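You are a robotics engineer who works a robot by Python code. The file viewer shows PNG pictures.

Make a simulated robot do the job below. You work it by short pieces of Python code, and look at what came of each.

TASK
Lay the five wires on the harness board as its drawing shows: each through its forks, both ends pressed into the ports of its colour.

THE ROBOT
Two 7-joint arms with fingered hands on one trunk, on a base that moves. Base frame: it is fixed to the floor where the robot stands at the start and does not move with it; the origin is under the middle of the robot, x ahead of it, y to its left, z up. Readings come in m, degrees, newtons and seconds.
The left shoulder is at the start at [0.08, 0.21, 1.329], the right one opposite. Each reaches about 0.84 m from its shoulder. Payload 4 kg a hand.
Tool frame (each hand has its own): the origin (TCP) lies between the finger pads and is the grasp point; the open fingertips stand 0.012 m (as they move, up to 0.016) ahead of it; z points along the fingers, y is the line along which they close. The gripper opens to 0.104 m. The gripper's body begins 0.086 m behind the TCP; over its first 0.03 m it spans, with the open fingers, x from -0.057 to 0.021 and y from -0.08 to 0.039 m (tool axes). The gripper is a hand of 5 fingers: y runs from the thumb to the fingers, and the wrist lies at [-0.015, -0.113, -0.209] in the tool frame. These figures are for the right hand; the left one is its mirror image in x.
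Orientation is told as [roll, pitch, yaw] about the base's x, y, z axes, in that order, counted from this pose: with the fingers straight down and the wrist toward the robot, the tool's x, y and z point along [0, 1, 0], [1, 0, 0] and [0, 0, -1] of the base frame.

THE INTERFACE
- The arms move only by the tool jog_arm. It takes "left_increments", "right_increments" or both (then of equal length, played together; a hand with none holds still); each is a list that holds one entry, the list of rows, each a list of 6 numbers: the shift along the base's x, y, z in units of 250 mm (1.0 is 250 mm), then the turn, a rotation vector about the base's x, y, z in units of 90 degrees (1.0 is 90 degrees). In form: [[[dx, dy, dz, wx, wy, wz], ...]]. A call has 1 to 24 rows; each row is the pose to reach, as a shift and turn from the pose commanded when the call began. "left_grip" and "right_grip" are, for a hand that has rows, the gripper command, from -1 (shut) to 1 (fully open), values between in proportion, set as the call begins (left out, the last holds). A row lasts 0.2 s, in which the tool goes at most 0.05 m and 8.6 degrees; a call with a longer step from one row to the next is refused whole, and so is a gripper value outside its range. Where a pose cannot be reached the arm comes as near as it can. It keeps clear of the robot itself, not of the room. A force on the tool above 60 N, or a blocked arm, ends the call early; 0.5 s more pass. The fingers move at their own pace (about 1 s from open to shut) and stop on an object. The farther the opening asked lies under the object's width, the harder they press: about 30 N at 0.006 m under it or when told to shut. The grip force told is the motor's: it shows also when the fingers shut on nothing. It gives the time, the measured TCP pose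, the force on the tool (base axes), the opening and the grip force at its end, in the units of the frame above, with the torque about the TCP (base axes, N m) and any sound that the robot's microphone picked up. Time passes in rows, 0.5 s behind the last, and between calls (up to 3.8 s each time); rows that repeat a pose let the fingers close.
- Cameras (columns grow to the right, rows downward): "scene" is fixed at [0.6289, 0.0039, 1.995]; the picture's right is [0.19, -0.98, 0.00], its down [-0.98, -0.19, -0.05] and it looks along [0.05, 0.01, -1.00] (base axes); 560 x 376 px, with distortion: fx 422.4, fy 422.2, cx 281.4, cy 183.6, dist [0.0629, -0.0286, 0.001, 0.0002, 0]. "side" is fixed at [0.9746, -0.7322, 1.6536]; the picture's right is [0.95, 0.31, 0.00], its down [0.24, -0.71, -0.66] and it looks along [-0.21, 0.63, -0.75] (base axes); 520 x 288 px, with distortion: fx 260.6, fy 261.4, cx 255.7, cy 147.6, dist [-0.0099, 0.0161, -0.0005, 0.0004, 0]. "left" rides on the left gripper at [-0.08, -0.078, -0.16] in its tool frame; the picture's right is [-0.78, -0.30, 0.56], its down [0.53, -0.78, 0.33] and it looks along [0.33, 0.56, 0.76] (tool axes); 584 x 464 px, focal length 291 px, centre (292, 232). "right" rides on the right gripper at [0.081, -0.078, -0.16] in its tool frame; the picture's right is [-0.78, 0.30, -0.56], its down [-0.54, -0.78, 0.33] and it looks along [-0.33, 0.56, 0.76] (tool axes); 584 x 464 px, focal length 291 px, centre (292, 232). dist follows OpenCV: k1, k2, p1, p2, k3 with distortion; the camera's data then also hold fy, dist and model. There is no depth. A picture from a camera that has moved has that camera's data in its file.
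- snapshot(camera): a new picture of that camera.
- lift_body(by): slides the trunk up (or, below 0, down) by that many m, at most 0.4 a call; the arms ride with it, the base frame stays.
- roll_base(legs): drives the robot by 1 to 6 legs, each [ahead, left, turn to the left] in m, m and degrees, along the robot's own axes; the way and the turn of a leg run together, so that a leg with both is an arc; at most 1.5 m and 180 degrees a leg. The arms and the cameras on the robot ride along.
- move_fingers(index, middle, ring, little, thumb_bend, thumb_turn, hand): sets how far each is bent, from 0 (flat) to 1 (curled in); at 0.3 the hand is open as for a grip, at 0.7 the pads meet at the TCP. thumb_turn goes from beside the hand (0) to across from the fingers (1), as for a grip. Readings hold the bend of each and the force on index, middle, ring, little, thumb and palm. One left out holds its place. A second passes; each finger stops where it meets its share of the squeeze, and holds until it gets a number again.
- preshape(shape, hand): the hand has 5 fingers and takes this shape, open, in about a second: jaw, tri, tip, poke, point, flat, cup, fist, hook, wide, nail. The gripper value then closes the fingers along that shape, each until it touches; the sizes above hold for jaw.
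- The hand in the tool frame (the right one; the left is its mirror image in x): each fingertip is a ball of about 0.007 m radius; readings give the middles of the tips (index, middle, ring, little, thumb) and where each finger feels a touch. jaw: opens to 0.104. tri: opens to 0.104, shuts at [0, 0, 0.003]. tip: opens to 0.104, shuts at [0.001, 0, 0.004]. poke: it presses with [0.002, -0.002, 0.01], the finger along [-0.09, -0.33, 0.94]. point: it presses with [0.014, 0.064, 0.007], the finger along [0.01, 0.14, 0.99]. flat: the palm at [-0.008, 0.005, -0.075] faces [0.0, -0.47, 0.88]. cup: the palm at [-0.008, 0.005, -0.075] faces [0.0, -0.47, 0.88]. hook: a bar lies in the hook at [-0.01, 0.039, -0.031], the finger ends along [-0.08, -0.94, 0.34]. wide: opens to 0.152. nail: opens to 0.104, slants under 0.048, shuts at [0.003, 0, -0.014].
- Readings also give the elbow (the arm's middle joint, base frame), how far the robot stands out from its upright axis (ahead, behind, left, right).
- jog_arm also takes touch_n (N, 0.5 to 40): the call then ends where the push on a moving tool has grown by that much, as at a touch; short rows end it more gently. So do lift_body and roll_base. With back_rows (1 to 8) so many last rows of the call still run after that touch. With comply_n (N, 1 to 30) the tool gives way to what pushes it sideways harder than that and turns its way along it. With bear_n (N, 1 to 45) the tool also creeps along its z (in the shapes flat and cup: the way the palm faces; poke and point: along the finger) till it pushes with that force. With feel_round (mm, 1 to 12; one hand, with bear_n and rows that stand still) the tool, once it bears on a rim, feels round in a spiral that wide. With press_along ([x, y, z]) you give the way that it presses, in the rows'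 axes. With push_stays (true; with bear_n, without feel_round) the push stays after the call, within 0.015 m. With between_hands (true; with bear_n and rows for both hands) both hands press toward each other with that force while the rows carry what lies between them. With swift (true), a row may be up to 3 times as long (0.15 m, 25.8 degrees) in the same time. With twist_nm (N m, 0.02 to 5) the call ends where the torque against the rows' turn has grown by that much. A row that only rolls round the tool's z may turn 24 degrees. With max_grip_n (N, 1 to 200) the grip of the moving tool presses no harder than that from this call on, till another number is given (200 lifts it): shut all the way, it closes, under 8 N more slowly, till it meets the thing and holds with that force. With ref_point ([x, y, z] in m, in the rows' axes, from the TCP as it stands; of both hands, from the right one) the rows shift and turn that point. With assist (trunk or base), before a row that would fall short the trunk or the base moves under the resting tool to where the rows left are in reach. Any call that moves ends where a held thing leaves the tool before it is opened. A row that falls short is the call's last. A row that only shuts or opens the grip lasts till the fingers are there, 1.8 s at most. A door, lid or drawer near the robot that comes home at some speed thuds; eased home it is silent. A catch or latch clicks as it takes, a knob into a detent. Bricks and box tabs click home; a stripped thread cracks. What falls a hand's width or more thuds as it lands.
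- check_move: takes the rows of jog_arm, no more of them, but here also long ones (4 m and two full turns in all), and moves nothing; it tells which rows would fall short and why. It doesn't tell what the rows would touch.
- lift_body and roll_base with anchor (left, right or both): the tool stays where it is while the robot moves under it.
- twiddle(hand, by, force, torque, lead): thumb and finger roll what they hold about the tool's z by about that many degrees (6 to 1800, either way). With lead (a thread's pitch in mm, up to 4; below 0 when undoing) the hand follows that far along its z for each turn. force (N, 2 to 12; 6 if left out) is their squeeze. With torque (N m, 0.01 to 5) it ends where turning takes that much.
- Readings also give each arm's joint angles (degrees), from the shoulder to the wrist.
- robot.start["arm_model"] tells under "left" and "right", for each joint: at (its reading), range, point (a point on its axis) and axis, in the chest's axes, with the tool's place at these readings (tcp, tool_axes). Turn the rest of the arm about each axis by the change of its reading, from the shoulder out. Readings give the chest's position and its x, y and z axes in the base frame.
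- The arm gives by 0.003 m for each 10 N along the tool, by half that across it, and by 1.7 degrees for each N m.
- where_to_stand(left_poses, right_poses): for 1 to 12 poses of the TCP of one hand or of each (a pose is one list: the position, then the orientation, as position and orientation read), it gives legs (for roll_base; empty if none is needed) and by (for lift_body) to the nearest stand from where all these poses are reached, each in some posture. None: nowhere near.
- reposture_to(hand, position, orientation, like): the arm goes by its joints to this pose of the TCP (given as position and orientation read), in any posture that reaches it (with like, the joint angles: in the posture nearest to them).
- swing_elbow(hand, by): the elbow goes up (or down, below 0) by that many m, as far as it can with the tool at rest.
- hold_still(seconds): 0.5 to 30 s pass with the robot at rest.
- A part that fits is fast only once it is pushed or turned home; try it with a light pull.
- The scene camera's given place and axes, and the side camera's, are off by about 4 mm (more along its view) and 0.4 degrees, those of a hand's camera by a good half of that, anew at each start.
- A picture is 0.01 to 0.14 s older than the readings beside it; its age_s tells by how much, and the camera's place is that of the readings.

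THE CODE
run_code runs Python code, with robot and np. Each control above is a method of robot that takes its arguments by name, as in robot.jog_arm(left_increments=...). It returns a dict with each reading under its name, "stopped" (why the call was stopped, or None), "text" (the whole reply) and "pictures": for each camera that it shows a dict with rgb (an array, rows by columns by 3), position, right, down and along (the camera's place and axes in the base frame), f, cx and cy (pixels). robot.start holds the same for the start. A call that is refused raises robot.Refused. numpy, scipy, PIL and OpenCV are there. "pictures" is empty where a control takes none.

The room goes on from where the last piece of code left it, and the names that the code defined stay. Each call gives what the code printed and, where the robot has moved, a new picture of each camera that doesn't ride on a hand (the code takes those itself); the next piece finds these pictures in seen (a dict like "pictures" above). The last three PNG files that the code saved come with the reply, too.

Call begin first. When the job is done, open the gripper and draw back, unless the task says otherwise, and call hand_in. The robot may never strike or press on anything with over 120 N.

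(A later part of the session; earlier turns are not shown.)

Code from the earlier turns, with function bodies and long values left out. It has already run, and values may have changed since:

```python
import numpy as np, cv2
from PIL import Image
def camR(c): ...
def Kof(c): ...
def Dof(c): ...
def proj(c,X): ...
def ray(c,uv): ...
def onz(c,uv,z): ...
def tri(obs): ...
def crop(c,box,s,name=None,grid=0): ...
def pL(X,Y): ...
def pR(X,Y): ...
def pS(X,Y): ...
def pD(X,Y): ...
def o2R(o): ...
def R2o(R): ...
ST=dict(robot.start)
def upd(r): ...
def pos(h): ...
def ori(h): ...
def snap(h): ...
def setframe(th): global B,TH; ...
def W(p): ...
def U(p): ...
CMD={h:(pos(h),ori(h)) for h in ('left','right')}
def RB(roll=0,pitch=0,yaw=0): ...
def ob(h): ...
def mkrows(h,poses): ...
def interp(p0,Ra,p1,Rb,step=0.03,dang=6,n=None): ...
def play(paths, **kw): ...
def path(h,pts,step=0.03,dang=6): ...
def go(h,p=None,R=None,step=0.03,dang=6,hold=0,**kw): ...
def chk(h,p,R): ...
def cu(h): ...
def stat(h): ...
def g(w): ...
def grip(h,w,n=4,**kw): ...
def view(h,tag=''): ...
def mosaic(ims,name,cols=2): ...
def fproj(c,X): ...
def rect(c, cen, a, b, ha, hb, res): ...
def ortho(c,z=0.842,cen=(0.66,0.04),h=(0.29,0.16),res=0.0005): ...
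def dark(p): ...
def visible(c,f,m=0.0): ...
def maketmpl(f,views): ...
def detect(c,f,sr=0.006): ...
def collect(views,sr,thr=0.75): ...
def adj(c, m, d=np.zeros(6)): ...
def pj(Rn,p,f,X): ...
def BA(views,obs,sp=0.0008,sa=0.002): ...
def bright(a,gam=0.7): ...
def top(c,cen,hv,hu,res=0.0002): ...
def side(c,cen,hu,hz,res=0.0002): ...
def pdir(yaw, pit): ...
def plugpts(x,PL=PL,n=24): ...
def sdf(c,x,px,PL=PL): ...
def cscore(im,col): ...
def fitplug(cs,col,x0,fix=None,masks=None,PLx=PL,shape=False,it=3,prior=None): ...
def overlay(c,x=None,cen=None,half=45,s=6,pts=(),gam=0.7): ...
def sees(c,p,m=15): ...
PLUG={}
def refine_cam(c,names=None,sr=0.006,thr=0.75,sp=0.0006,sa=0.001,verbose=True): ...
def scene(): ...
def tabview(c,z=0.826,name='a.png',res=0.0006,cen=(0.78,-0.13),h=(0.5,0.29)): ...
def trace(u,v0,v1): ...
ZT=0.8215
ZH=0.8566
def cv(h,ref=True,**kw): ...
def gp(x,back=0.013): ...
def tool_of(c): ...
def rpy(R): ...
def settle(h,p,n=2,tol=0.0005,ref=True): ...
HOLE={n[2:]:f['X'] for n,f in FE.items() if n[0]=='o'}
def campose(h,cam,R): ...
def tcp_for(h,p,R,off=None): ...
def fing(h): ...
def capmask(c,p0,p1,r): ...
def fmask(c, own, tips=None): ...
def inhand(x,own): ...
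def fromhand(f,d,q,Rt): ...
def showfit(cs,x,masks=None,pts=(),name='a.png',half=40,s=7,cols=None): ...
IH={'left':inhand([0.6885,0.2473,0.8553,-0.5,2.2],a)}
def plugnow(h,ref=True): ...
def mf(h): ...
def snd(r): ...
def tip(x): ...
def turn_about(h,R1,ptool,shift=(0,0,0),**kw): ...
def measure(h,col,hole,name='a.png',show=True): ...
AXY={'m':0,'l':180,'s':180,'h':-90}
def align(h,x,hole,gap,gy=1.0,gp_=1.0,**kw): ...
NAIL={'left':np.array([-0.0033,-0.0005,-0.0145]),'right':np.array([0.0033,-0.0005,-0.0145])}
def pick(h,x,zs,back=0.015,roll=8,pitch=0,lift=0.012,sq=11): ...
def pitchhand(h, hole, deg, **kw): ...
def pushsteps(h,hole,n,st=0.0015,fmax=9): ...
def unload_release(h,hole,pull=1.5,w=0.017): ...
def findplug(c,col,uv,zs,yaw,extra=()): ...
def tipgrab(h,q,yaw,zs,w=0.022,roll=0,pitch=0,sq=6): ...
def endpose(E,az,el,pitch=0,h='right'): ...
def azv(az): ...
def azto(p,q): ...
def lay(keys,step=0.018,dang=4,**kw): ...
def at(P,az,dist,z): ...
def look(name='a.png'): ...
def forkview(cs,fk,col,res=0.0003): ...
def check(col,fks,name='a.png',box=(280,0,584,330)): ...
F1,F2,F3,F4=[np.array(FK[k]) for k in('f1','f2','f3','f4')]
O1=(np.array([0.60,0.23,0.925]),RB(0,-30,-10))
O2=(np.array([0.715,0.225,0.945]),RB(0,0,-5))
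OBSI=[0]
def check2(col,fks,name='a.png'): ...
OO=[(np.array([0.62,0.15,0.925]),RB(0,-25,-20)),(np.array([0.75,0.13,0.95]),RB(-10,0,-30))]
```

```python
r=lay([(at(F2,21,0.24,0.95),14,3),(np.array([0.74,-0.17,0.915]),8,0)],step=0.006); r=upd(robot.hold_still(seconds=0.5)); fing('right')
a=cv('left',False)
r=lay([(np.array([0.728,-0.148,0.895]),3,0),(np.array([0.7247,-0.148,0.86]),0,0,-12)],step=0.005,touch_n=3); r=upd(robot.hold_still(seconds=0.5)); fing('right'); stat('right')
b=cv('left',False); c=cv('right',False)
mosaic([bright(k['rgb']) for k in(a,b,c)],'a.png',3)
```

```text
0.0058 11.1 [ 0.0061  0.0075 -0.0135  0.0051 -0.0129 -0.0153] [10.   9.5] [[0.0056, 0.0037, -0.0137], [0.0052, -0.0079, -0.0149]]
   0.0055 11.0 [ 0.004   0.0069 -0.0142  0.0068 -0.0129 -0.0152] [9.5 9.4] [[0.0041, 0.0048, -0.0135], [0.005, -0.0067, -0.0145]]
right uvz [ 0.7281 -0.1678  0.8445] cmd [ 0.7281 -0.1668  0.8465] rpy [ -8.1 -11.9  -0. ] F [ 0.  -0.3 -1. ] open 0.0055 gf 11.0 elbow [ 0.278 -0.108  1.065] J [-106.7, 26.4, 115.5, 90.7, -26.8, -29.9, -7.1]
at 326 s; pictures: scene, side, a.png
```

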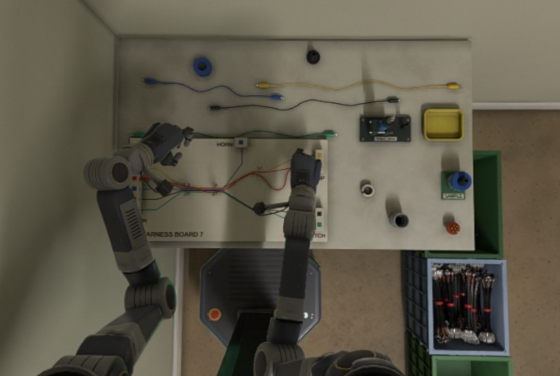

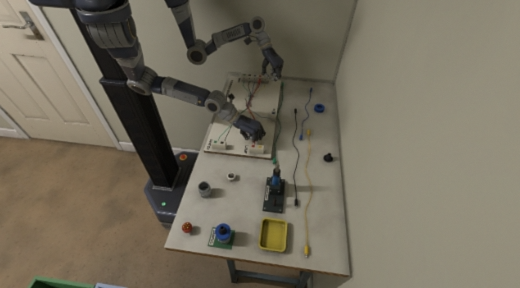

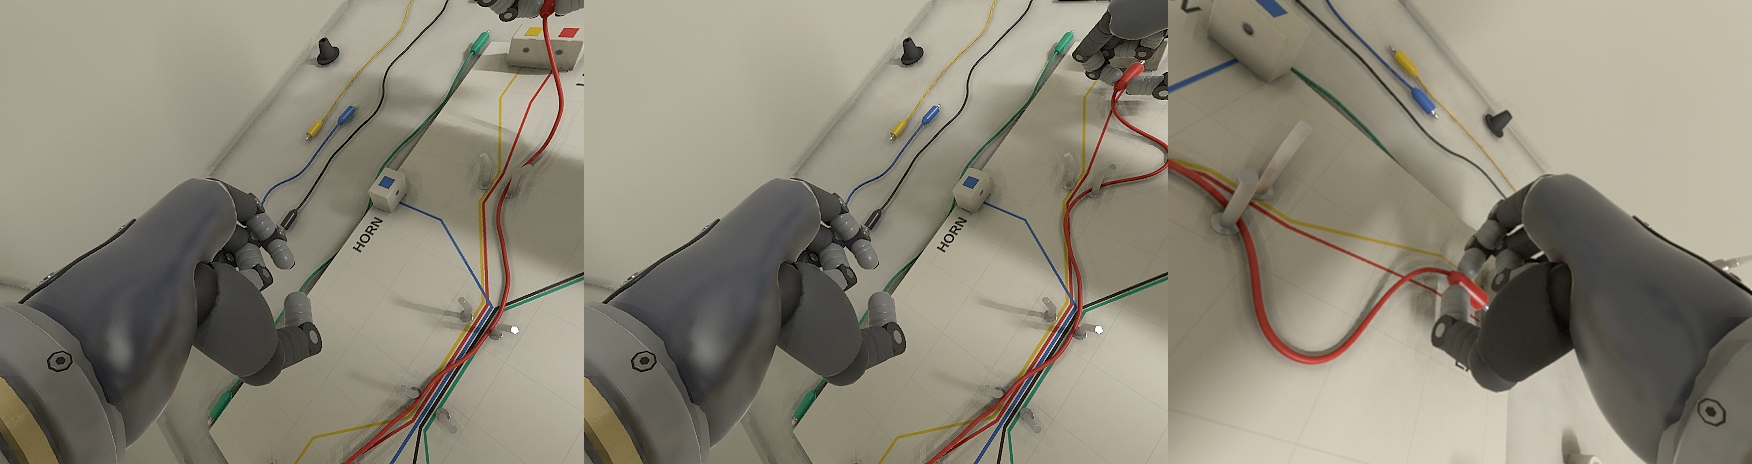

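```python
Ro=RB(0,-35,-70); po=campose('left',(0.70,0.04,1.0),Ro); print(po,chk('left',po,Ro).split('\n')[0])
go('left',(0.78,0.05,0.97),RB(-5,-15,-50)); go('left',po,Ro,step=0.015,hold=2); stat('left')
xx,a=plugnow('right'); b=cv('left'); cs=[a,b]; ms=[fmask(c,a) for c in cs]
x=fitplug(cs,'R',xx+[-0.004,0,0,-15,0],masks=ms); print(xx,x); IH['right']=inhand(x,a); print(IH['right'])
showfit(cs,x,ms,[HOLE['lR']],'a.png'); Image.fromarray(bright(b['rgb'])).save('b.png')
```

```text
[ 0.8286 -0.0784  0.9137] every row is in reach
left uvz [ 0.8281 -0.0797  0.9102] cmd [ 0.8286 -0.0784  0.9137] rpy [ -0.1 -35.  -69.8] F [ 0.3 -0.9 -0.2] open 0.017 gf 0.1 elbow [0.466 0.144 1.061] J [-12.0, 31.3, 10.0, 46.9, 70.5, -63.1, -94.8]
refine left 1 med px 0.02 shift mm [ 0.7 -0.3  0.6] deg [-0.02 -0.02  0.01]
[   0.7241   -0.1772    0.8614 -179.9537    0.2991] [   0.7223   -0.1807    0.8608 -183.7167    7.2526]
(array([-0.015 , -0.0024, -0.0117]), array([-0.9992, -0.0386,  0.0072]))
at 331 s; pictures: scene, side, a.png, b.png
```

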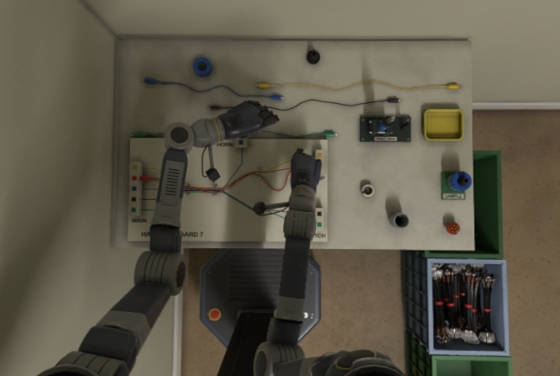

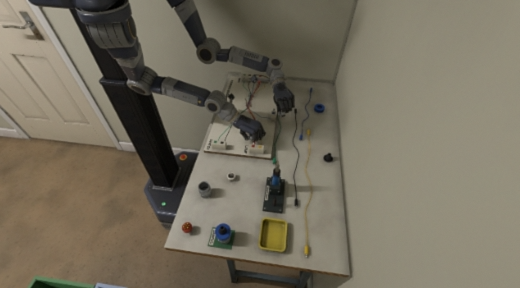

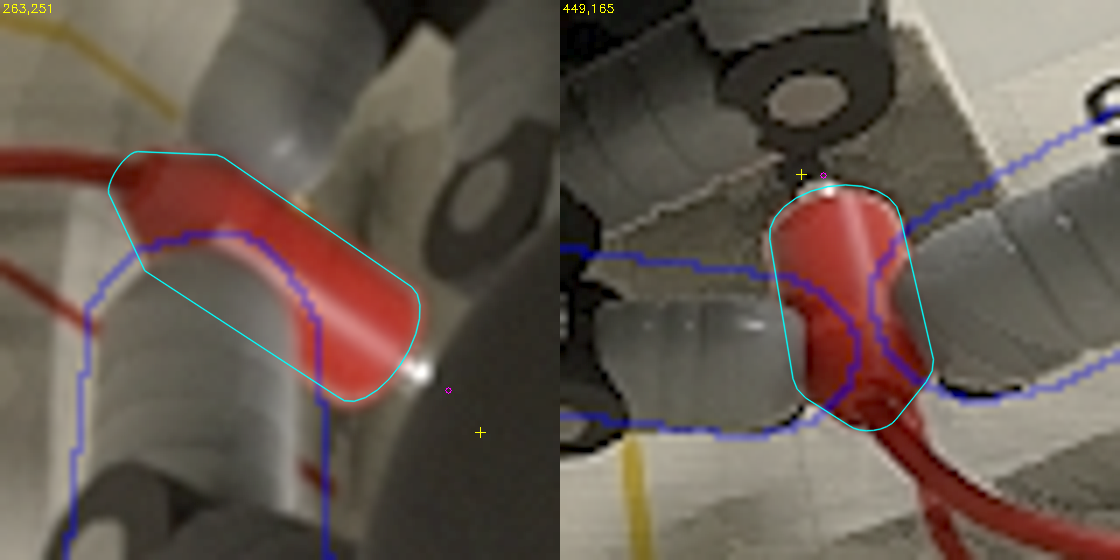

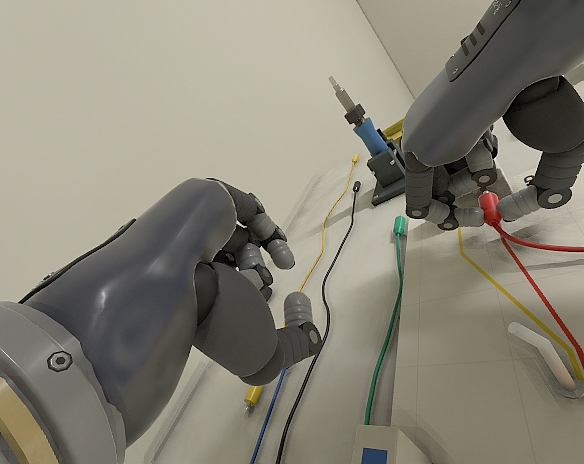

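```python
align('right',x,'lR',0.006)
Ro=RB(0,-30,-88); po=campose('left',(0.70,0.035,1.01),Ro); print(po,chk('left',po,Ro).split('\n')[0])
go('left',po,Ro,step=0.015,hold=2); stat('left'); b=cv('left')
x,cs=measure('right','R','lR',show=False)
align('right',x,'lR',0.0025)
x,cs=measure('right','R','lR'); stat('right'); fing('right'); Image.fromarray(bright(cs[1]['rgb'])).save('b.png')
```

```text
[ 0.7855 -0.1092  0.9105] every row is in reach
left uvz [ 0.7855 -0.11    0.9069] cmd [ 0.7855 -0.1092  0.9105] rpy [  0.1 -30.3 -87.8] F [-0.8 -0.4  0.1] open 0.017 gf 0.0 elbow [0.498 0.141 1.078] J [-12.6, 37.5, 4.6, 39.7, 66.8, -74.1, -97.7]
refine left 2 med px 0.09 shift mm [-0.5 -0.8  1.2] deg [-0.02 -0.05 -0.08]
plug [ 0.7236 -0.1843  0.8548] [-179.6   -1. ] tip-hole mm [-1.1  7.4 -2. ] inhand [-14.9  -2.6 -11.7] [-1.   -0.04  0.02]
plug [ 0.7249 -0.1883  0.8565] [180.6  -0.7] tip-hole mm [ 0.3  3.5 -0.1] inhand [-13.9  -3.3 -13.1] [-1.   -0.03  0.04]
right uvz [ 0.729  -0.1739  0.8452] cmd [ 0.7308 -0.1752  0.8456] rpy [ -1.7 -12.3   1.9] F [-0.  -0.1  0.4] open 0.0057 gf 11.5 elbow [ 0.283 -0.114  1.058] J [-105.0, 24.5, 119.5, 91.5, -2.9, -32.3, -26.6]
   0.0057 11.5 [ 0.004   0.0069 -0.0142  0.0033 -0.0128 -0.0149] [10.6 10.2] [[0.0033, 0.0046, -0.0126], [0.0028, -0.0076, -0.0153]]
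at 334 s; pictures: scene, side, a.png, b.png
```

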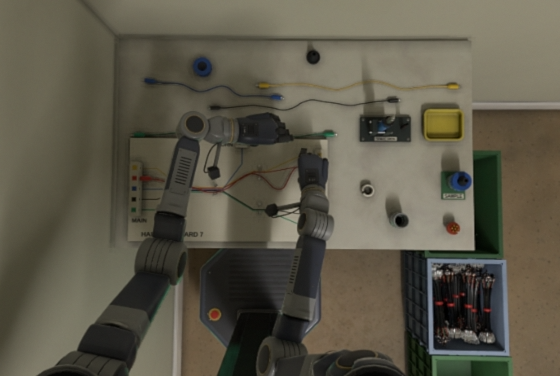

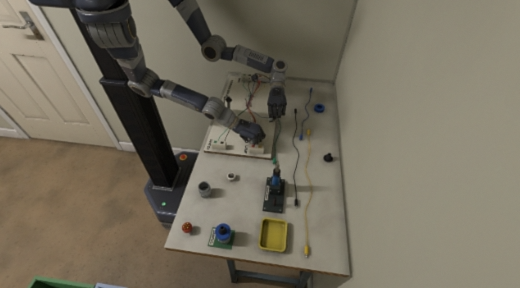

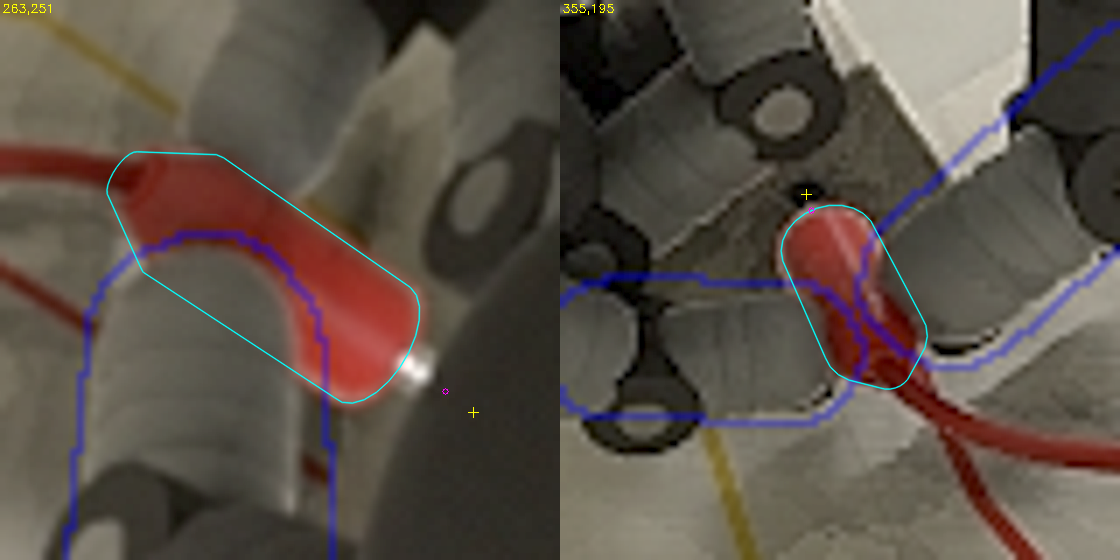

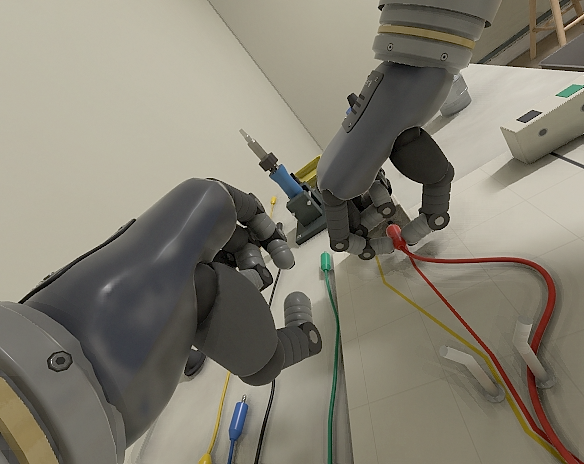

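```python
def press(h,hole,col,sq=22):
    r=pushsteps(h,hole,7,st=0.002,fmax=3.2)
    xx,a=plugnow(h); depth=(xx[:3]-HOLE[hole])@pdir(AXY[hole[0]],0)
    if depth<-0.0082: print('pin not started',depth); return False
    r=grip(h,0,n=3,max_grip_n=sq); fing(h)
    r=pushsteps(h,hole,9,st=0.0025,fmax=15); fing(h)
    return bool(snd(r))
ok=press('right','lR','R'); print(ok)
x,cs=measure('right','R','lR')
```

```text
cmd [ 0.7308 -0.1772  0.8456] face-hole mm [ 0.6 10.4  0.9] F [ 0.  -0.2  0.1] [10.5, 0.0, 0.0, 0.0, 10.2, 0.0] []
cmd [ 0.7308 -0.1792  0.8456] face-hole mm [0.6 9.  0.4] F [-0.7  0.2  0.1] [10.2, 0.1, 0.0, 0.0, 10.3, 0.1] []
cmd [ 0.7308 -0.1812  0.8456] face-hole mm [-0.4  7.5  1.3] F [-0.6  1.9  0.1] [10.2, 0.0, 0.0, 0.0, 10.7, 0.0] []
cmd [ 0.7308 -0.1832  0.8456] face-hole mm [-0.6  7.1  1.5] F [-0.7  3.9 -0.3] [10.3, 0.0, 0.0, 0.0, 10.8, 0.0] []
   0.0059 21.8 [ 0.0055  0.0079 -0.0137  0.0026 -0.0125 -0.0163] [19.  21.6] [[0.0049, 0.0043, -0.0137], [0.0028, -0.0071, -0.0147]]
cmd [ 0.7308 -0.1857  0.8456] face-hole mm [-0.5  5.6  1.2] F [-2.7  5.6  0.5] [19.3, 0.1, 0.0, 0.0, 21.7, 0.0] []
cmd [ 0.7308 -0.1882  0.8456] face-hole mm [-0.4  4.2  1.2] F [-2.3  7.2  0.8] [19.0, 0.0, 0.0, 0.0, 21.9, 0.0] []
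cmd [ 0.7308 -0.1907  0.8456] face-hole mm [-0.8  3.2  1.1] F [-2.7  9.1  0.9] [19.9, 0.0, 0.0, 0.0, 21.4, 0.0] []
cmd [ 0.7308 -0.1932  0.8456] face-hole mm [-0.6  2.2  1.6] F [-1.6 11.8  1. ] [19.9, 0.0, 0.1, 0.0, 21.6, 0.1] []
cmd [ 0.7308 -0.1957  0.8456] face-hole mm [-0.3 -1.4  0.1] F [-1.1  9.7  0.6] [20.4, 0.1, 0.0, 0.0, 21.0, 0.1] ['heard: snap']
   0.0059 22.1 [ 0.0055  0.0079 -0.0137  0.0042 -0.0119 -0.0152] [20.4 21. ] [[0.005, 0.0039, -0.0138], [0.0045, -0.0064, -0.0156]]
True
plug [ 0.7236 -0.2008  0.8579] [-181.1    0.8] tip-hole mm [-1.3 -9.   1.4] inhand [-12.6  -3.8 -14.5] [-1.   -0.05  0.  ]
at 341 s; pictures: scene, side, a.png
```

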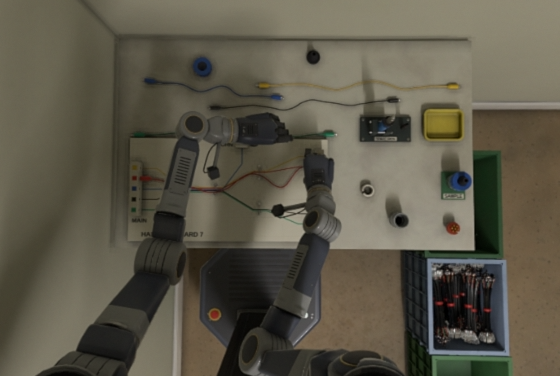

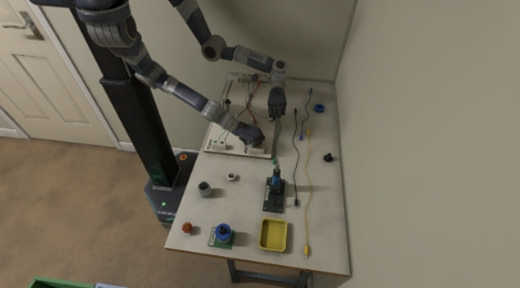

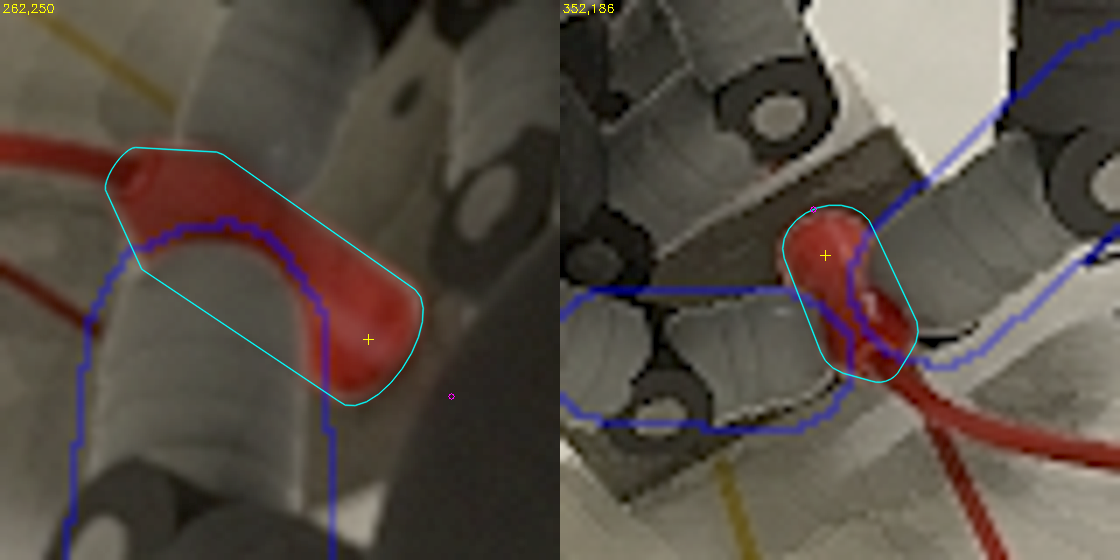

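```python
unload_release('right','lR')
go('right',cu('right')+[0,0,0.08],RB(),step=0.02)
go('right',(0.66,-0.27,1.02),RB(),step=0.025)
b=cv('left'); x=fitplug([b],'R',list(HOLE['lR'])+[180,0],fix={2:(ZH,0.0001),4:(0,0.3)}); print(x[:3]-HOLE['lR'])
go('left',(0.75,0.05,1.0),RB(0,-15,-40)); go('left',(0.62,0.2,1.03),RB(0,0,-10)); stat('left'); stat('right')
a=cv('left'); mosaic([bright(a['rgb']),bright(b['rgb'])],'b.png')
sc=scene(); tabview(sc,name='a.png');
```

```text
back [-1.8  0.3  2. ] [-0.5  5.6 -0.4]
 back [-1.5  1.1  2.1] [-2.5  0.7 -0.9]
 back [-1.8  1.6  2.2] [-1.2 -1.9 -1.2]
   0.0174 0.1 [ 0.0039  0.0164 -0.0144  0.002  -0.0167 -0.0148] [0.1 0. ] [[0.0037, 0.0037, -0.0132], [0.0035, -0.0069, -0.0146]]
[-0.3  0.1 -0.5] []
refine left 7 med px 0.06 shift mm [-0.1  0.4  1.2] deg [ 0.    0.   -0.05]
[-0.0004 -0.0002  0.    ]
left uvz [0.6182 0.2013 1.0296] cmd [0.62 0.2  1.03] rpy [-0.1  0.1 -9.5] F [ 0.4 -0.4 -0.5] open 0.017 gf 0.2 elbow [0.299 0.176 1.03 ] J [1.1, -3.1, 16.4, 133.0, 16.7, -95.7, -19.8]
right uvz [ 0.6587 -0.2688  1.0174] cmd [ 0.66 -0.27  1.02] rpy [ 0.  -0.2  0.1] F [-0.1  0.4 -0.2] open 0.0174 gf 0.1 elbow [ 0.404 -0.044  1.112] J [-64.7, 43.2, 98.9, 125.9, -15.5, -87.9, -52.1]
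refine left 13 med px 0.08 shift mm [ 0.3  1.4 -0.1] deg [-0.03 -0.01 -0.  ]
at 355 s; pictures: scene, side, b.png, a.png
```

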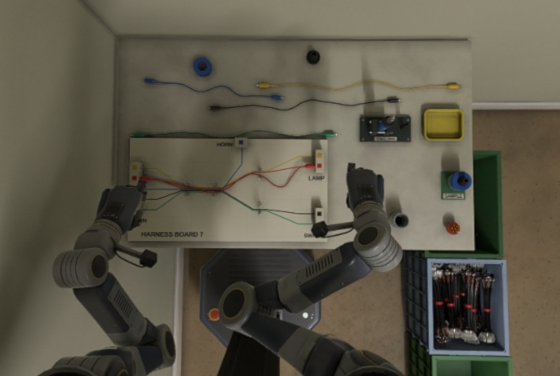

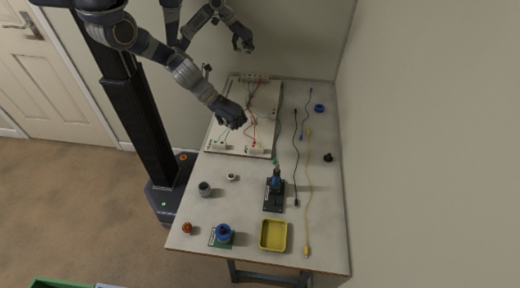

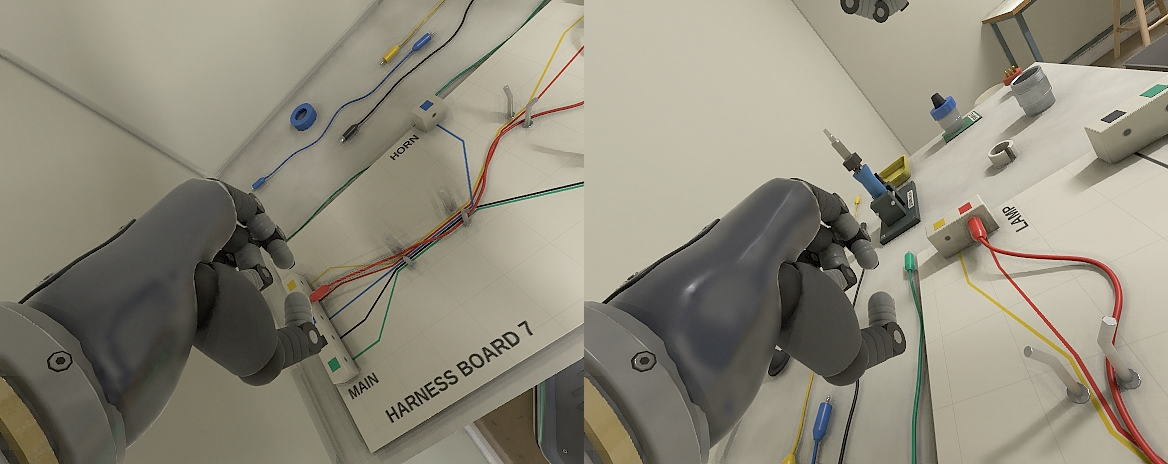

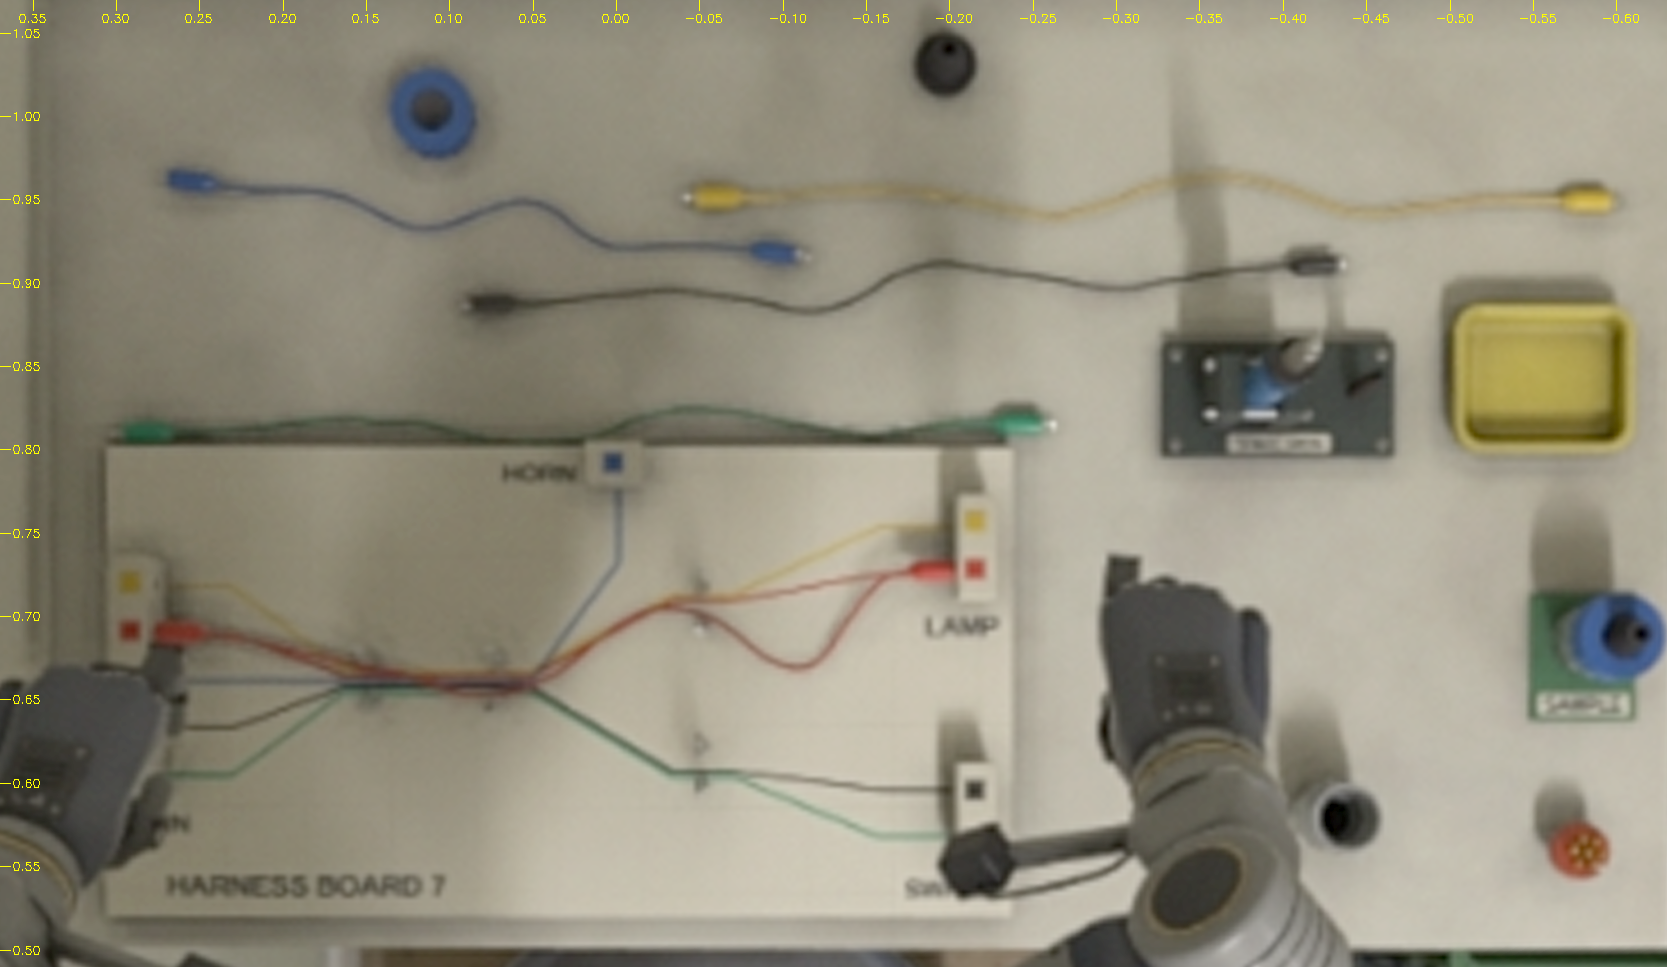

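```python
def repost(h,p,R,like=(0,20,0,100,0,-85,0)):
    r=upd(robot.reposture_to(hand=h,position=[float(v) for v in W(p)],orientation=[float(v) for v in R2o(R)],like=list(like))); CMD[h]=(W(p),R); stat(h)
go('right',(0.70,-0.2,1.08),RB())
repost('right',(0.72,-0.17,1.08),RB(),(-5,25,0,115,0,-100,0))
r=grip('left',0.021,n=2); r=grip('right',0.021,n=2)
for h,p,R in[('left',(0.962,0.257,0.813),RB(8,0,-9)),('right',(0.918,-0.096,0.813),RB(-8,0,-4))]: print(chk(h,p,R).split('\n')[0])
play({'left':path('left',[((0.945,0.24,0.90),RB(8,0,-9))]),'right':path('right',[((0.90,-0.08,0.90),RB(-8,0,-4))])}); stat('left'); stat('right')
a=cv('left');b=cv('right')
xl=findplug(a,'B',fproj(a,W(PLUG['BL'][:3])),ZT,-9); xr=findplug(b,'B',fproj(b,W(PLUG['BR'][:3])),ZT,176); print(PLUG['BL'],PLUG['BR'])
mosaic([overlay(a,xl,half=80,s=4),overlay(b,xr,half=80,s=4)],'a.png')
```

```text
right uvz [ 0.7197 -0.1696  1.0792] cmd [ 0.72 -0.17  1.08] rpy [0.  0.  0.2] F [ 0.4  0.1 -0.6] open 0.0174 gf 0.0 elbow [ 0.443 -0.273  1.05 ] J [12.0, 25.4, -27.4, 117.0, 1.5, -103.9, 17.4]
left hand would fall short: row 1 (row 1: joint 4 at its end (1 is at the shoulder); short by 0.004 m and 0.0 degrees; the last pose is in reach with the trunk moved by -0.15 m; with assist the robot looks for a place from which the rows are in reach)
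every row is in reach
left uvz [0.9444 0.243  0.8952] cmd [0.945 0.24  0.9  ] rpy [ 8.3 -0.1 -8.8] F [-0.3  0.3  0.6] open 0.0209 gf 0.0 elbow [0.531 0.186 1.101] J [2.5, 44.7, 12.5, 43.1, -1.5, -49.8, -25.4]
right uvz [ 0.8986 -0.0821  0.9011] cmd [ 0.9  -0.08  0.9 ] rpy [-7.9 -0.1 -4.1] F [ 0.4  0.5 -0.6] open 0.0213 gf 0.0 elbow [ 0.527 -0.218  1.101] J [-8.5, 43.9, -30.5, 48.8, -8.7, -63.1, 40.0]
no features
no features
B [ 0.9631  0.2664  0.8272 -6.9694  0.0072]
B [  0.9173  -0.1073   0.8272 172.944   -0.0014]
[ 0.964   0.2681  0.8268 -8.9276 -1.2041] [  0.9172  -0.1067   0.8272 176.0034  -3.6117]
at 365 s; pictures: scene, side, a.png
```

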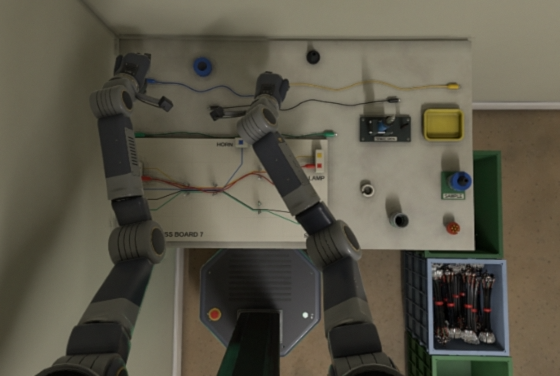

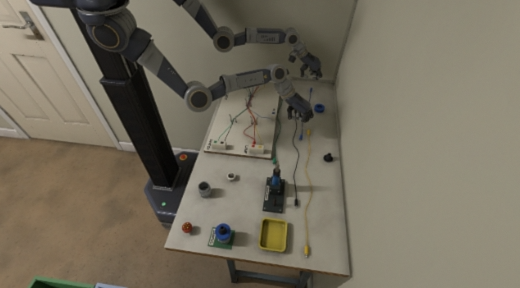

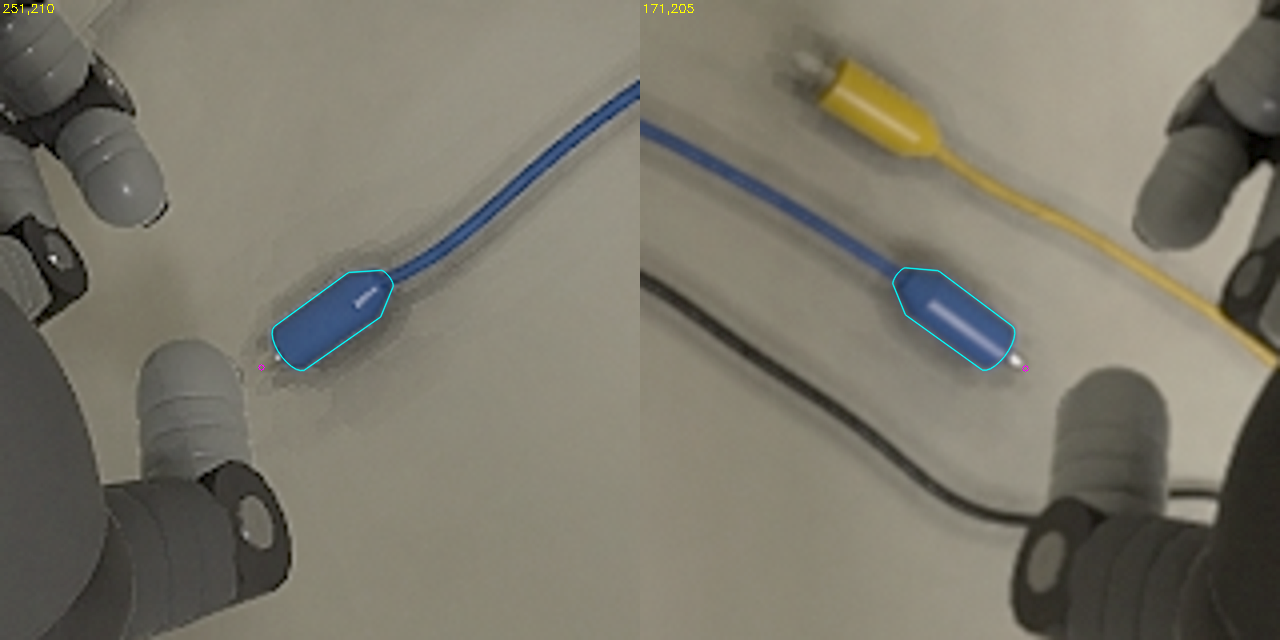

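```python
def trunk(by):
    r=upd(robot.lift_body(by=by,anchor='both'))
    for h in CMD: CMD[h]=(pos(h),CMD[h][1])
    print(r['chest position'])
def pick(h,x,zs,col,back=0.014,roll=8,pitch=0,lift=0.012,sq=11,flip=False):
    s=1 if h=='left' else -1; yaw=(x[3]+180)%360-180 if (h=='left')!=flip else (x[3]%360)-180
    if flip: s=-s
    Rg=RB(s*roll,pitch,yaw); q=gp(x,back); q[2]=zs+0.021; t=tcp_for(h,q,Rg)
    go(h,t+[0,0,0.014],Rg,step=0.015); go(h,t,step=0.006,hold=1)
    settle(h,t,n=1,tol=0.001)
    r=go(h,cu(h)-[0,0,0.010],step=0.002,touch_n=3)
    for i in range(2):
        a=cv(h,verbose=False); x=fitplug([a],col,x,masks=[fmask(a,a)],fix={2:(zs+0.0057,0.0001),4:(0,0.3)})
        q,Rt=tool_of(a); e=gp(x,back)-(q+U(Rt@NAIL[h])); e[2]=0; print(' plug',x,'offset mm',np.round(e*1000,1))
        if np.abs(e).max()<0.0008 or np.abs(e).max()>0.006: break
        go(h,cu(h)+e,hold=2)
    r=go(h,cu(h)-[0,0,0.009],step=0.001,touch_n=2)
    a=cv(h,verbose=False); q,Rt=tool_of(a); print(' tips over surface',q+U(Rt@NAIL[h])-[0,0,zs])
    r=play({h:[CMD[h]]*6},**{h+'_grip':-1},max_grip_n=5,bear_n=3); fing(h)
    r=go(h,cu(h)+[0,0,lift],step=0.006,hold=1); fing(h)
    r=grip(h,0,n=3,max_grip_n=sq); fing(h); stat(h)
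    d=pdir(x[3],0); IH[h]=(NAIL[h]+[0,-0.001,0.001]+Rg.T@W(back*d),Rg.T@W(d)); xx,c=plugnow(h)
    return [overlay(a,x,half=40,s=5),overlay(c,xx,half=40,s=5)]
trunk(-0.08)
o=pick('left',xl,ZT,'B')
o+=pick('right',xr,ZT,'B')
mosaic(o,'a.png',4)
```

```text
[0.2604, 0.0179, 1.2503]
 settle left err mm [ 0.   1.7 -0.4] [ 8.2 -0.  -6.9]
 settle left err mm [-0.  -0.1 -1.4] [ 8.  -0.1 -6.9]
 plug [ 0.9628  0.267   0.8272 -6.4939  0.0203] offset mm [-0.1  1.2  0. ]
 plug [ 0.9632  0.2683  0.8272 -6.2877  0.0277] offset mm [-0.2  0.3  0. ]
STOPPED: stopped in row 10 (left hand): the force on the tool changed by as much as was asked; the commanded pose now lies on the row's line, as far along as the tool got
 tips over surface [0.9618 0.2532 0.0069]
   0.008 4.7 [-0.0042  0.009  -0.0136 -0.002  -0.0131 -0.0149] [6.2 4.3] [[-0.0041, 0.0061, -0.0111], [-0.0035, -0.0087, -0.0125]]
   0.0071 5.4 [-0.0039  0.0104 -0.0142 -0.0036 -0.0127 -0.0162] [3.7 3.6] [[-0.0041, 0.0051, -0.0124], [-0.0025, -0.0065, -0.0133]]
   0.0052 11.1 [-0.0039  0.008  -0.0126 -0.0038 -0.012  -0.0151] [9.5 9.5] [[-0.0025, 0.0045, -0.0113], [-0.0032, -0.0071, -0.0123]]
left uvz [0.9632 0.2616 0.8233] cmd [0.9632 0.2589 0.8261] rpy [ 8.1 -0.1 -6.8] F [-0.6  0.9 -0.7] open 0.0052 gf 11.1 elbow [0.551 0.193 1.046] J [4.7, 50.2, 12.8, 35.0, -2.9, -47.0, -24.5]
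 settle right err mm [-2.2  0.  -0.1] [-8.   0.1 -6.9]
 settle right err mm [ 0.3  0.  -0.4] [-8.1  0.2 -6.9]
 plug [  0.918   -0.1065   0.8272 172.2686   0.0086] offset mm [ 1.6 -0.5  0. ]
 plug [  0.9176  -0.1064   0.8272 172.1746  -0.0036] offset mm [-0.3  0.8  0. ]
STOPPED: stopped in row 9 (right hand): the force on the tool changed by as much as was asked; the commanded pose now lies on the row's line, as far along as the tool got
 tips over surface [ 0.9189 -0.0916  0.0065]
   0.0085 4.8 [ 0.0034  0.0089 -0.0135  0.0031 -0.0131 -0.0156] [6.8 4.4] [[0.0048, 0.0078, -0.0115], [0.0031, -0.0071, -0.0149]]
   0.0081 4.9 [ 0.0046  0.0105 -0.0145  0.0031 -0.0131 -0.0156] [4.  3.9] [[0.0036, 0.0048, -0.0143], [0.0031, -0.0073, -0.0137]]
   0.0066 10.6 [ 0.0036  0.0091 -0.0138  0.0017 -0.013  -0.0156] [8.7 8.7] [[0.0019, 0.0043, -0.012], [0.0025, -0.0066, -0.0149]]
right uvz [ 0.9182 -0.0973  0.8249] cmd [ 0.9179 -0.0973  0.8255] rpy [-7.9  0.  -7.4] F [-0.7  0.1 -0.8] open 0.0066 gf 10.6 elbow [ 0.545 -0.218  1.035] J [-8.5, 47.5, -30.0, 43.0, -8.5, -61.9, 41.7]
at 392 s; pictures: scene, side, a.png
```

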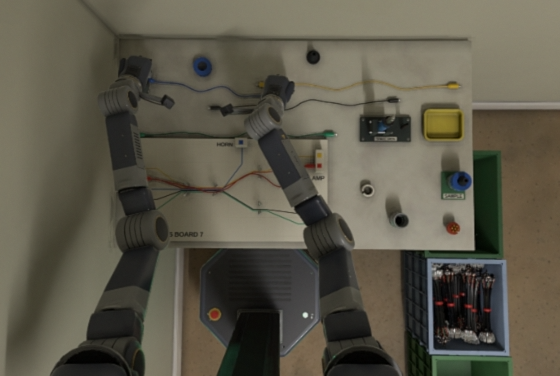

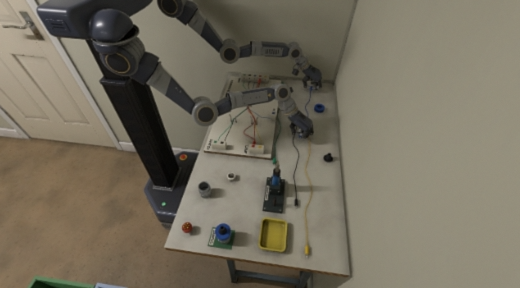

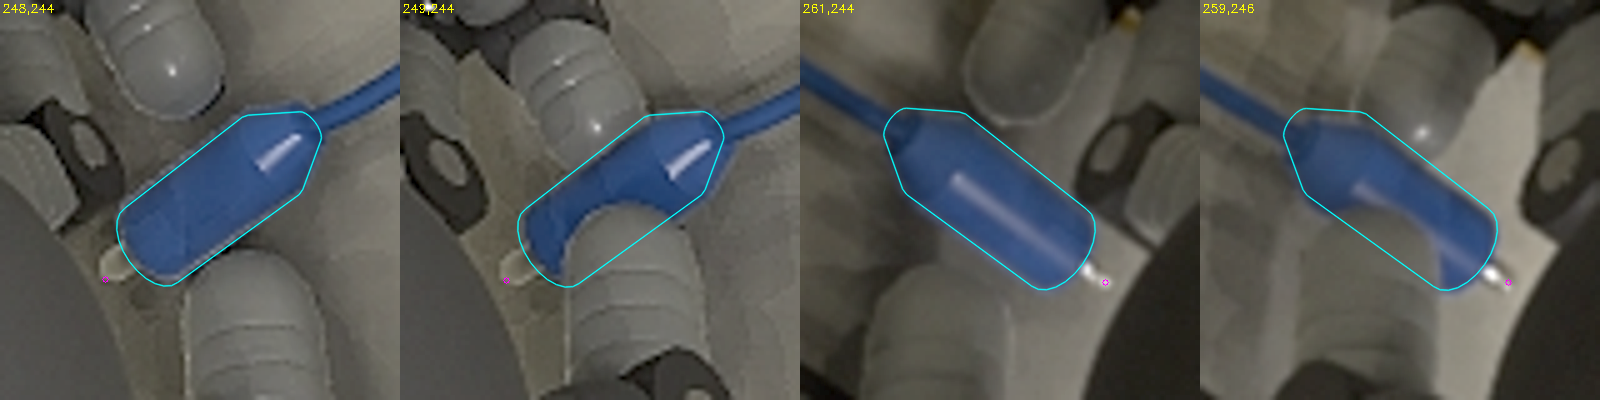

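```python
def endpose(E,az,el,pitch=0,h='right'):
    R=RB(-8-el if h=='right' else 8+el,pitch,az); f,d=IH[h]; return np.array(E)-U(R@(f-0.0285*d)),R
def cone(h): f,d=IH[h]; p,R=CMD[h]; return U(p+R@(f-0.0285*d))
def both(kl,kr,step=0.012,**kw):
    pl_,Rl=endpose(*kl,h='left') if len(kl)==4 else endpose(*kl,0,h='left'); pr_,Rr=endpose(*kr)
    n=max(len(interp(*CMD[h],W(p),R,step,4)) for h,p,R in(('left',pl_,Rl),('right',pr_,Rr)))
    return play({'left':interp(*CMD['left'],W(pl_),Rl,n=n),'right':interp(*CMD['right'],W(pr_),Rr,n=n)},**kw)
print(cone('left'),cone('right'))
r=both(([0.945,0.237,0.945],-7,0),([0.908,-0.080,0.945],-7,0))
if not r['stopped']: r=both(([0.661,0.21,0.945],0,0),([0.661,-0.112,0.945],0,0),step=0.016)
r=upd(robot.hold_still(seconds=0.5)); stat('left'); stat('right'); fing('left'); fing('right')
def check3(col,fks,name='a.png'):
    a=cv('left',False); b=cv('right',False); sc=scene()
    t=tabview(sc,z=0.87,name=None,cen=(0.67,0.04),h=(0.27,0.135),res=0.0008)
    l=np.hstack([bright(crop(a,(270,20,584,420),2)),bright(crop(b,(0,20,314,420),2))])
    f=np.hstack([forkview([a,b,sc],k,col,0.00035) for k in fks])
    Hh=max(l.shape[0],t.shape[0]+f.shape[0]); Mo=np.zeros((Hh,l.shape[1]+max(t.shape[1],f.shape[1]),3),np.uint8)
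    Mo[:l.shape[0],:l.shape[1]]=l; Mo[:t.shape[0],l.shape[1]:l.shape[1]+t.shape[1]]=t; Mo[t.shape[0]:t.shape[0]+f.shape[0],l.shape[1]:l.shape[1]+f.shape[1]]=f
    Image.fromarray(Mo).save(name); return a,b
a,b=check3('B',['f1','f2'])
```

```text
[0.9595 0.2396 0.839 ] [ 0.9191 -0.0776  0.8384]
left uvz [0.6601 0.2324 0.9301] cmd [0.6623 0.2296 0.9321] rpy [8.2 0.4 0.1] F [ 0.1  0.1 -0.4] open 0.0051 gf 11.3 elbow [0.318 0.179 0.954] J [-3.2, 0.5, 13.0, 124.8, -0.7, -87.8, -12.7]
right uvz [ 0.6622 -0.1342  0.9309] cmd [ 0.6623 -0.1316  0.9321] rpy [-7.6  0.3  0.1] F [ 0.3 -0.1 -1.1] open 0.0057 gf 10.6 elbow [ 0.356 -0.253  0.952] J [4.8, 7.5, -36.0, 119.3, -19.7, -95.8, 22.0]
   0.0051 11.3 [-0.0032  0.0081 -0.0138 -0.0031 -0.0132 -0.0156] [9.8 9.9] [[-0.0022, 0.003, -0.0095], [-0.0026, -0.0078, -0.0128]]
   0.0057 10.6 [ 0.0036  0.0091 -0.0138  0.0021 -0.0135 -0.0151] [9.6 9.6] [[0.0035, 0.0045, -0.0125], [0.0032, -0.007, -0.0139]]
at 399 s; pictures: scene, side, a.png
```

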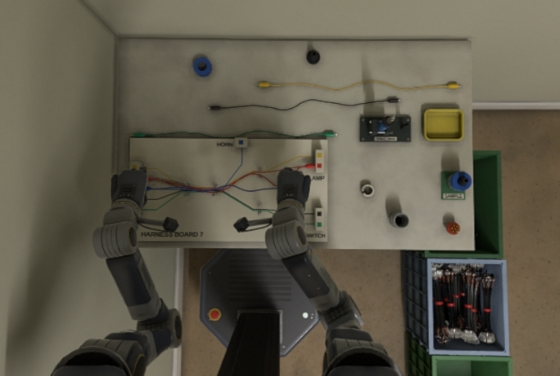

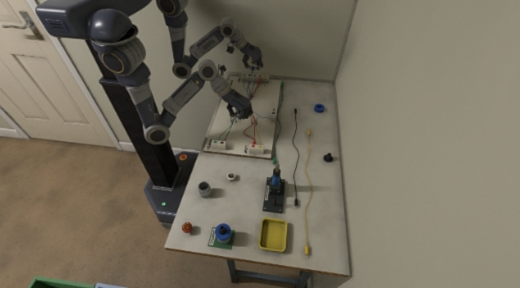

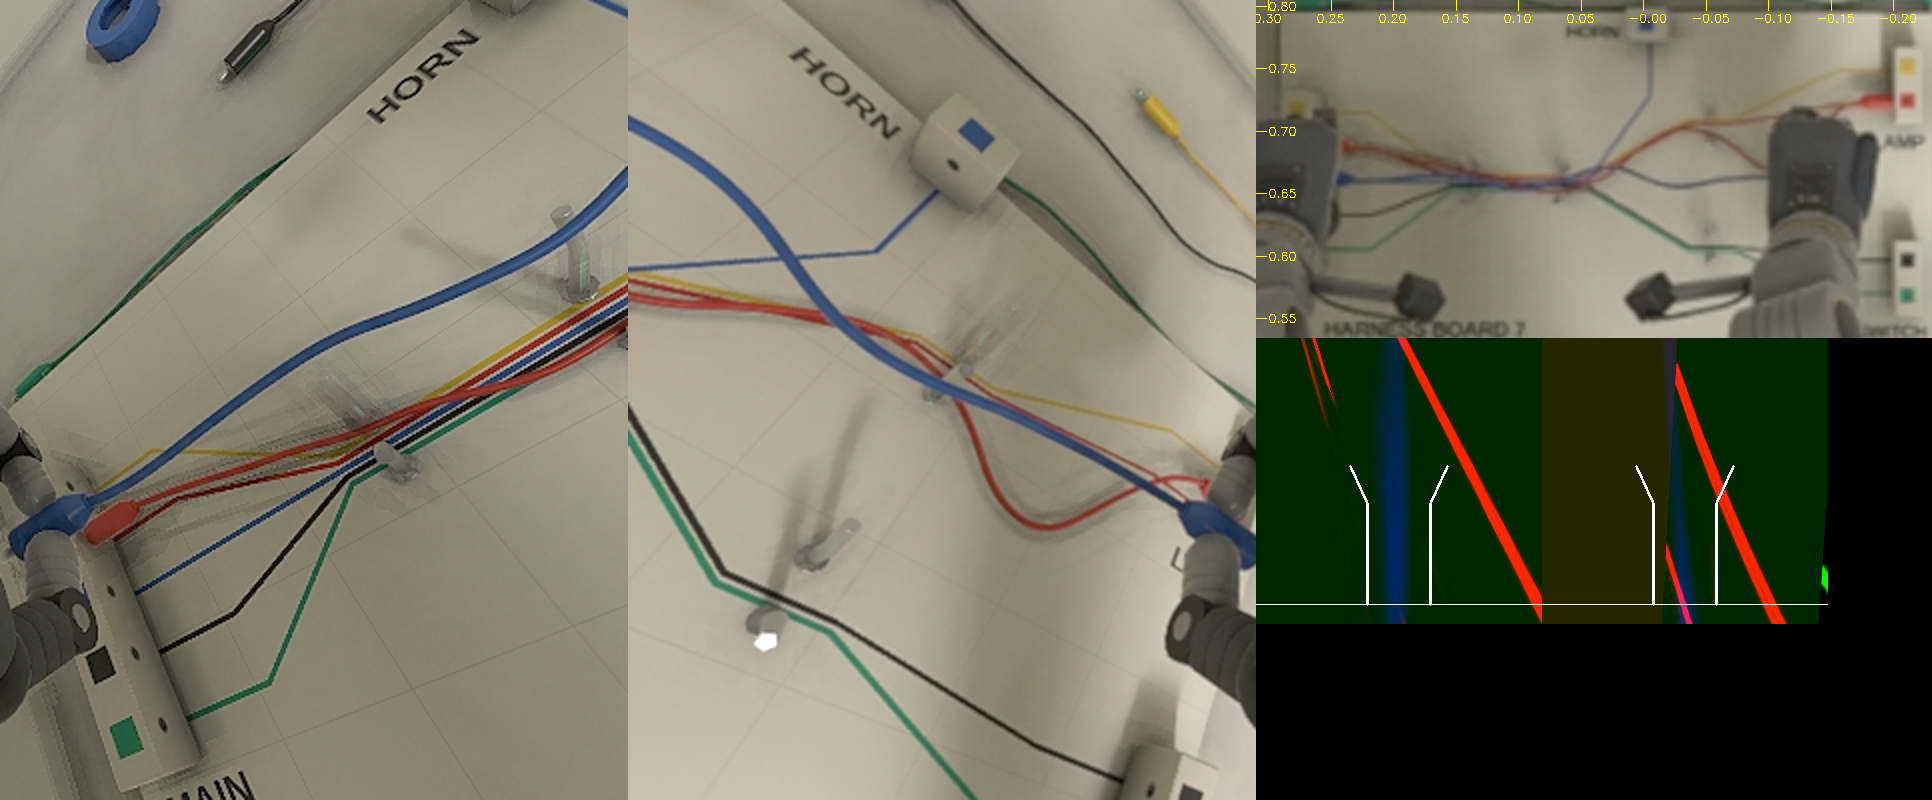

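```python
r=both(([0.661,0.214,0.905],0,0,-18),([0.662,-0.106,0.92],0,0),step=0.008)
r=both(([0.661,0.2165,0.860],0,0,-18),([0.662,-0.096,0.905],0,0),step=0.005,touch_n=3)
r=upd(robot.hold_still(seconds=0.5)); stat('left'); fing('left'); fing('right'); print(ST['left_finger forces'])
a,b=check3('B',['f1','f2'])
```

```text
left uvz [0.6674 0.2381 0.8463] cmd [0.6663 0.2361 0.8481] rpy [  8.3 -17.5   0. ] F [-1.  -0.9  0.4] open 0.005 gf 11.4 elbow [0.197 0.182 0.981] J [-2.4, -23.2, 11.7, 114.5, 4.7, -36.6, -9.8]
   0.005 11.4 [-0.0032  0.0081 -0.0138 -0.0031 -0.0132 -0.0156] [10.2  9.7] [[-0.0012, 0.0025, -0.0093], [-0.0032, -0.0074, -0.0131]]
   0.0056 11.1 [ 0.0036  0.0091 -0.0138  0.0021 -0.0135 -0.0151] [9.8 9.8] [[0.0019, 0.0039, -0.0129], [0.0036, -0.0071, -0.014]]
[10.2, 0.0, 0.0, 0.0, 9.7, 0.0]
at 404 s; pictures: scene, side, a.png
```

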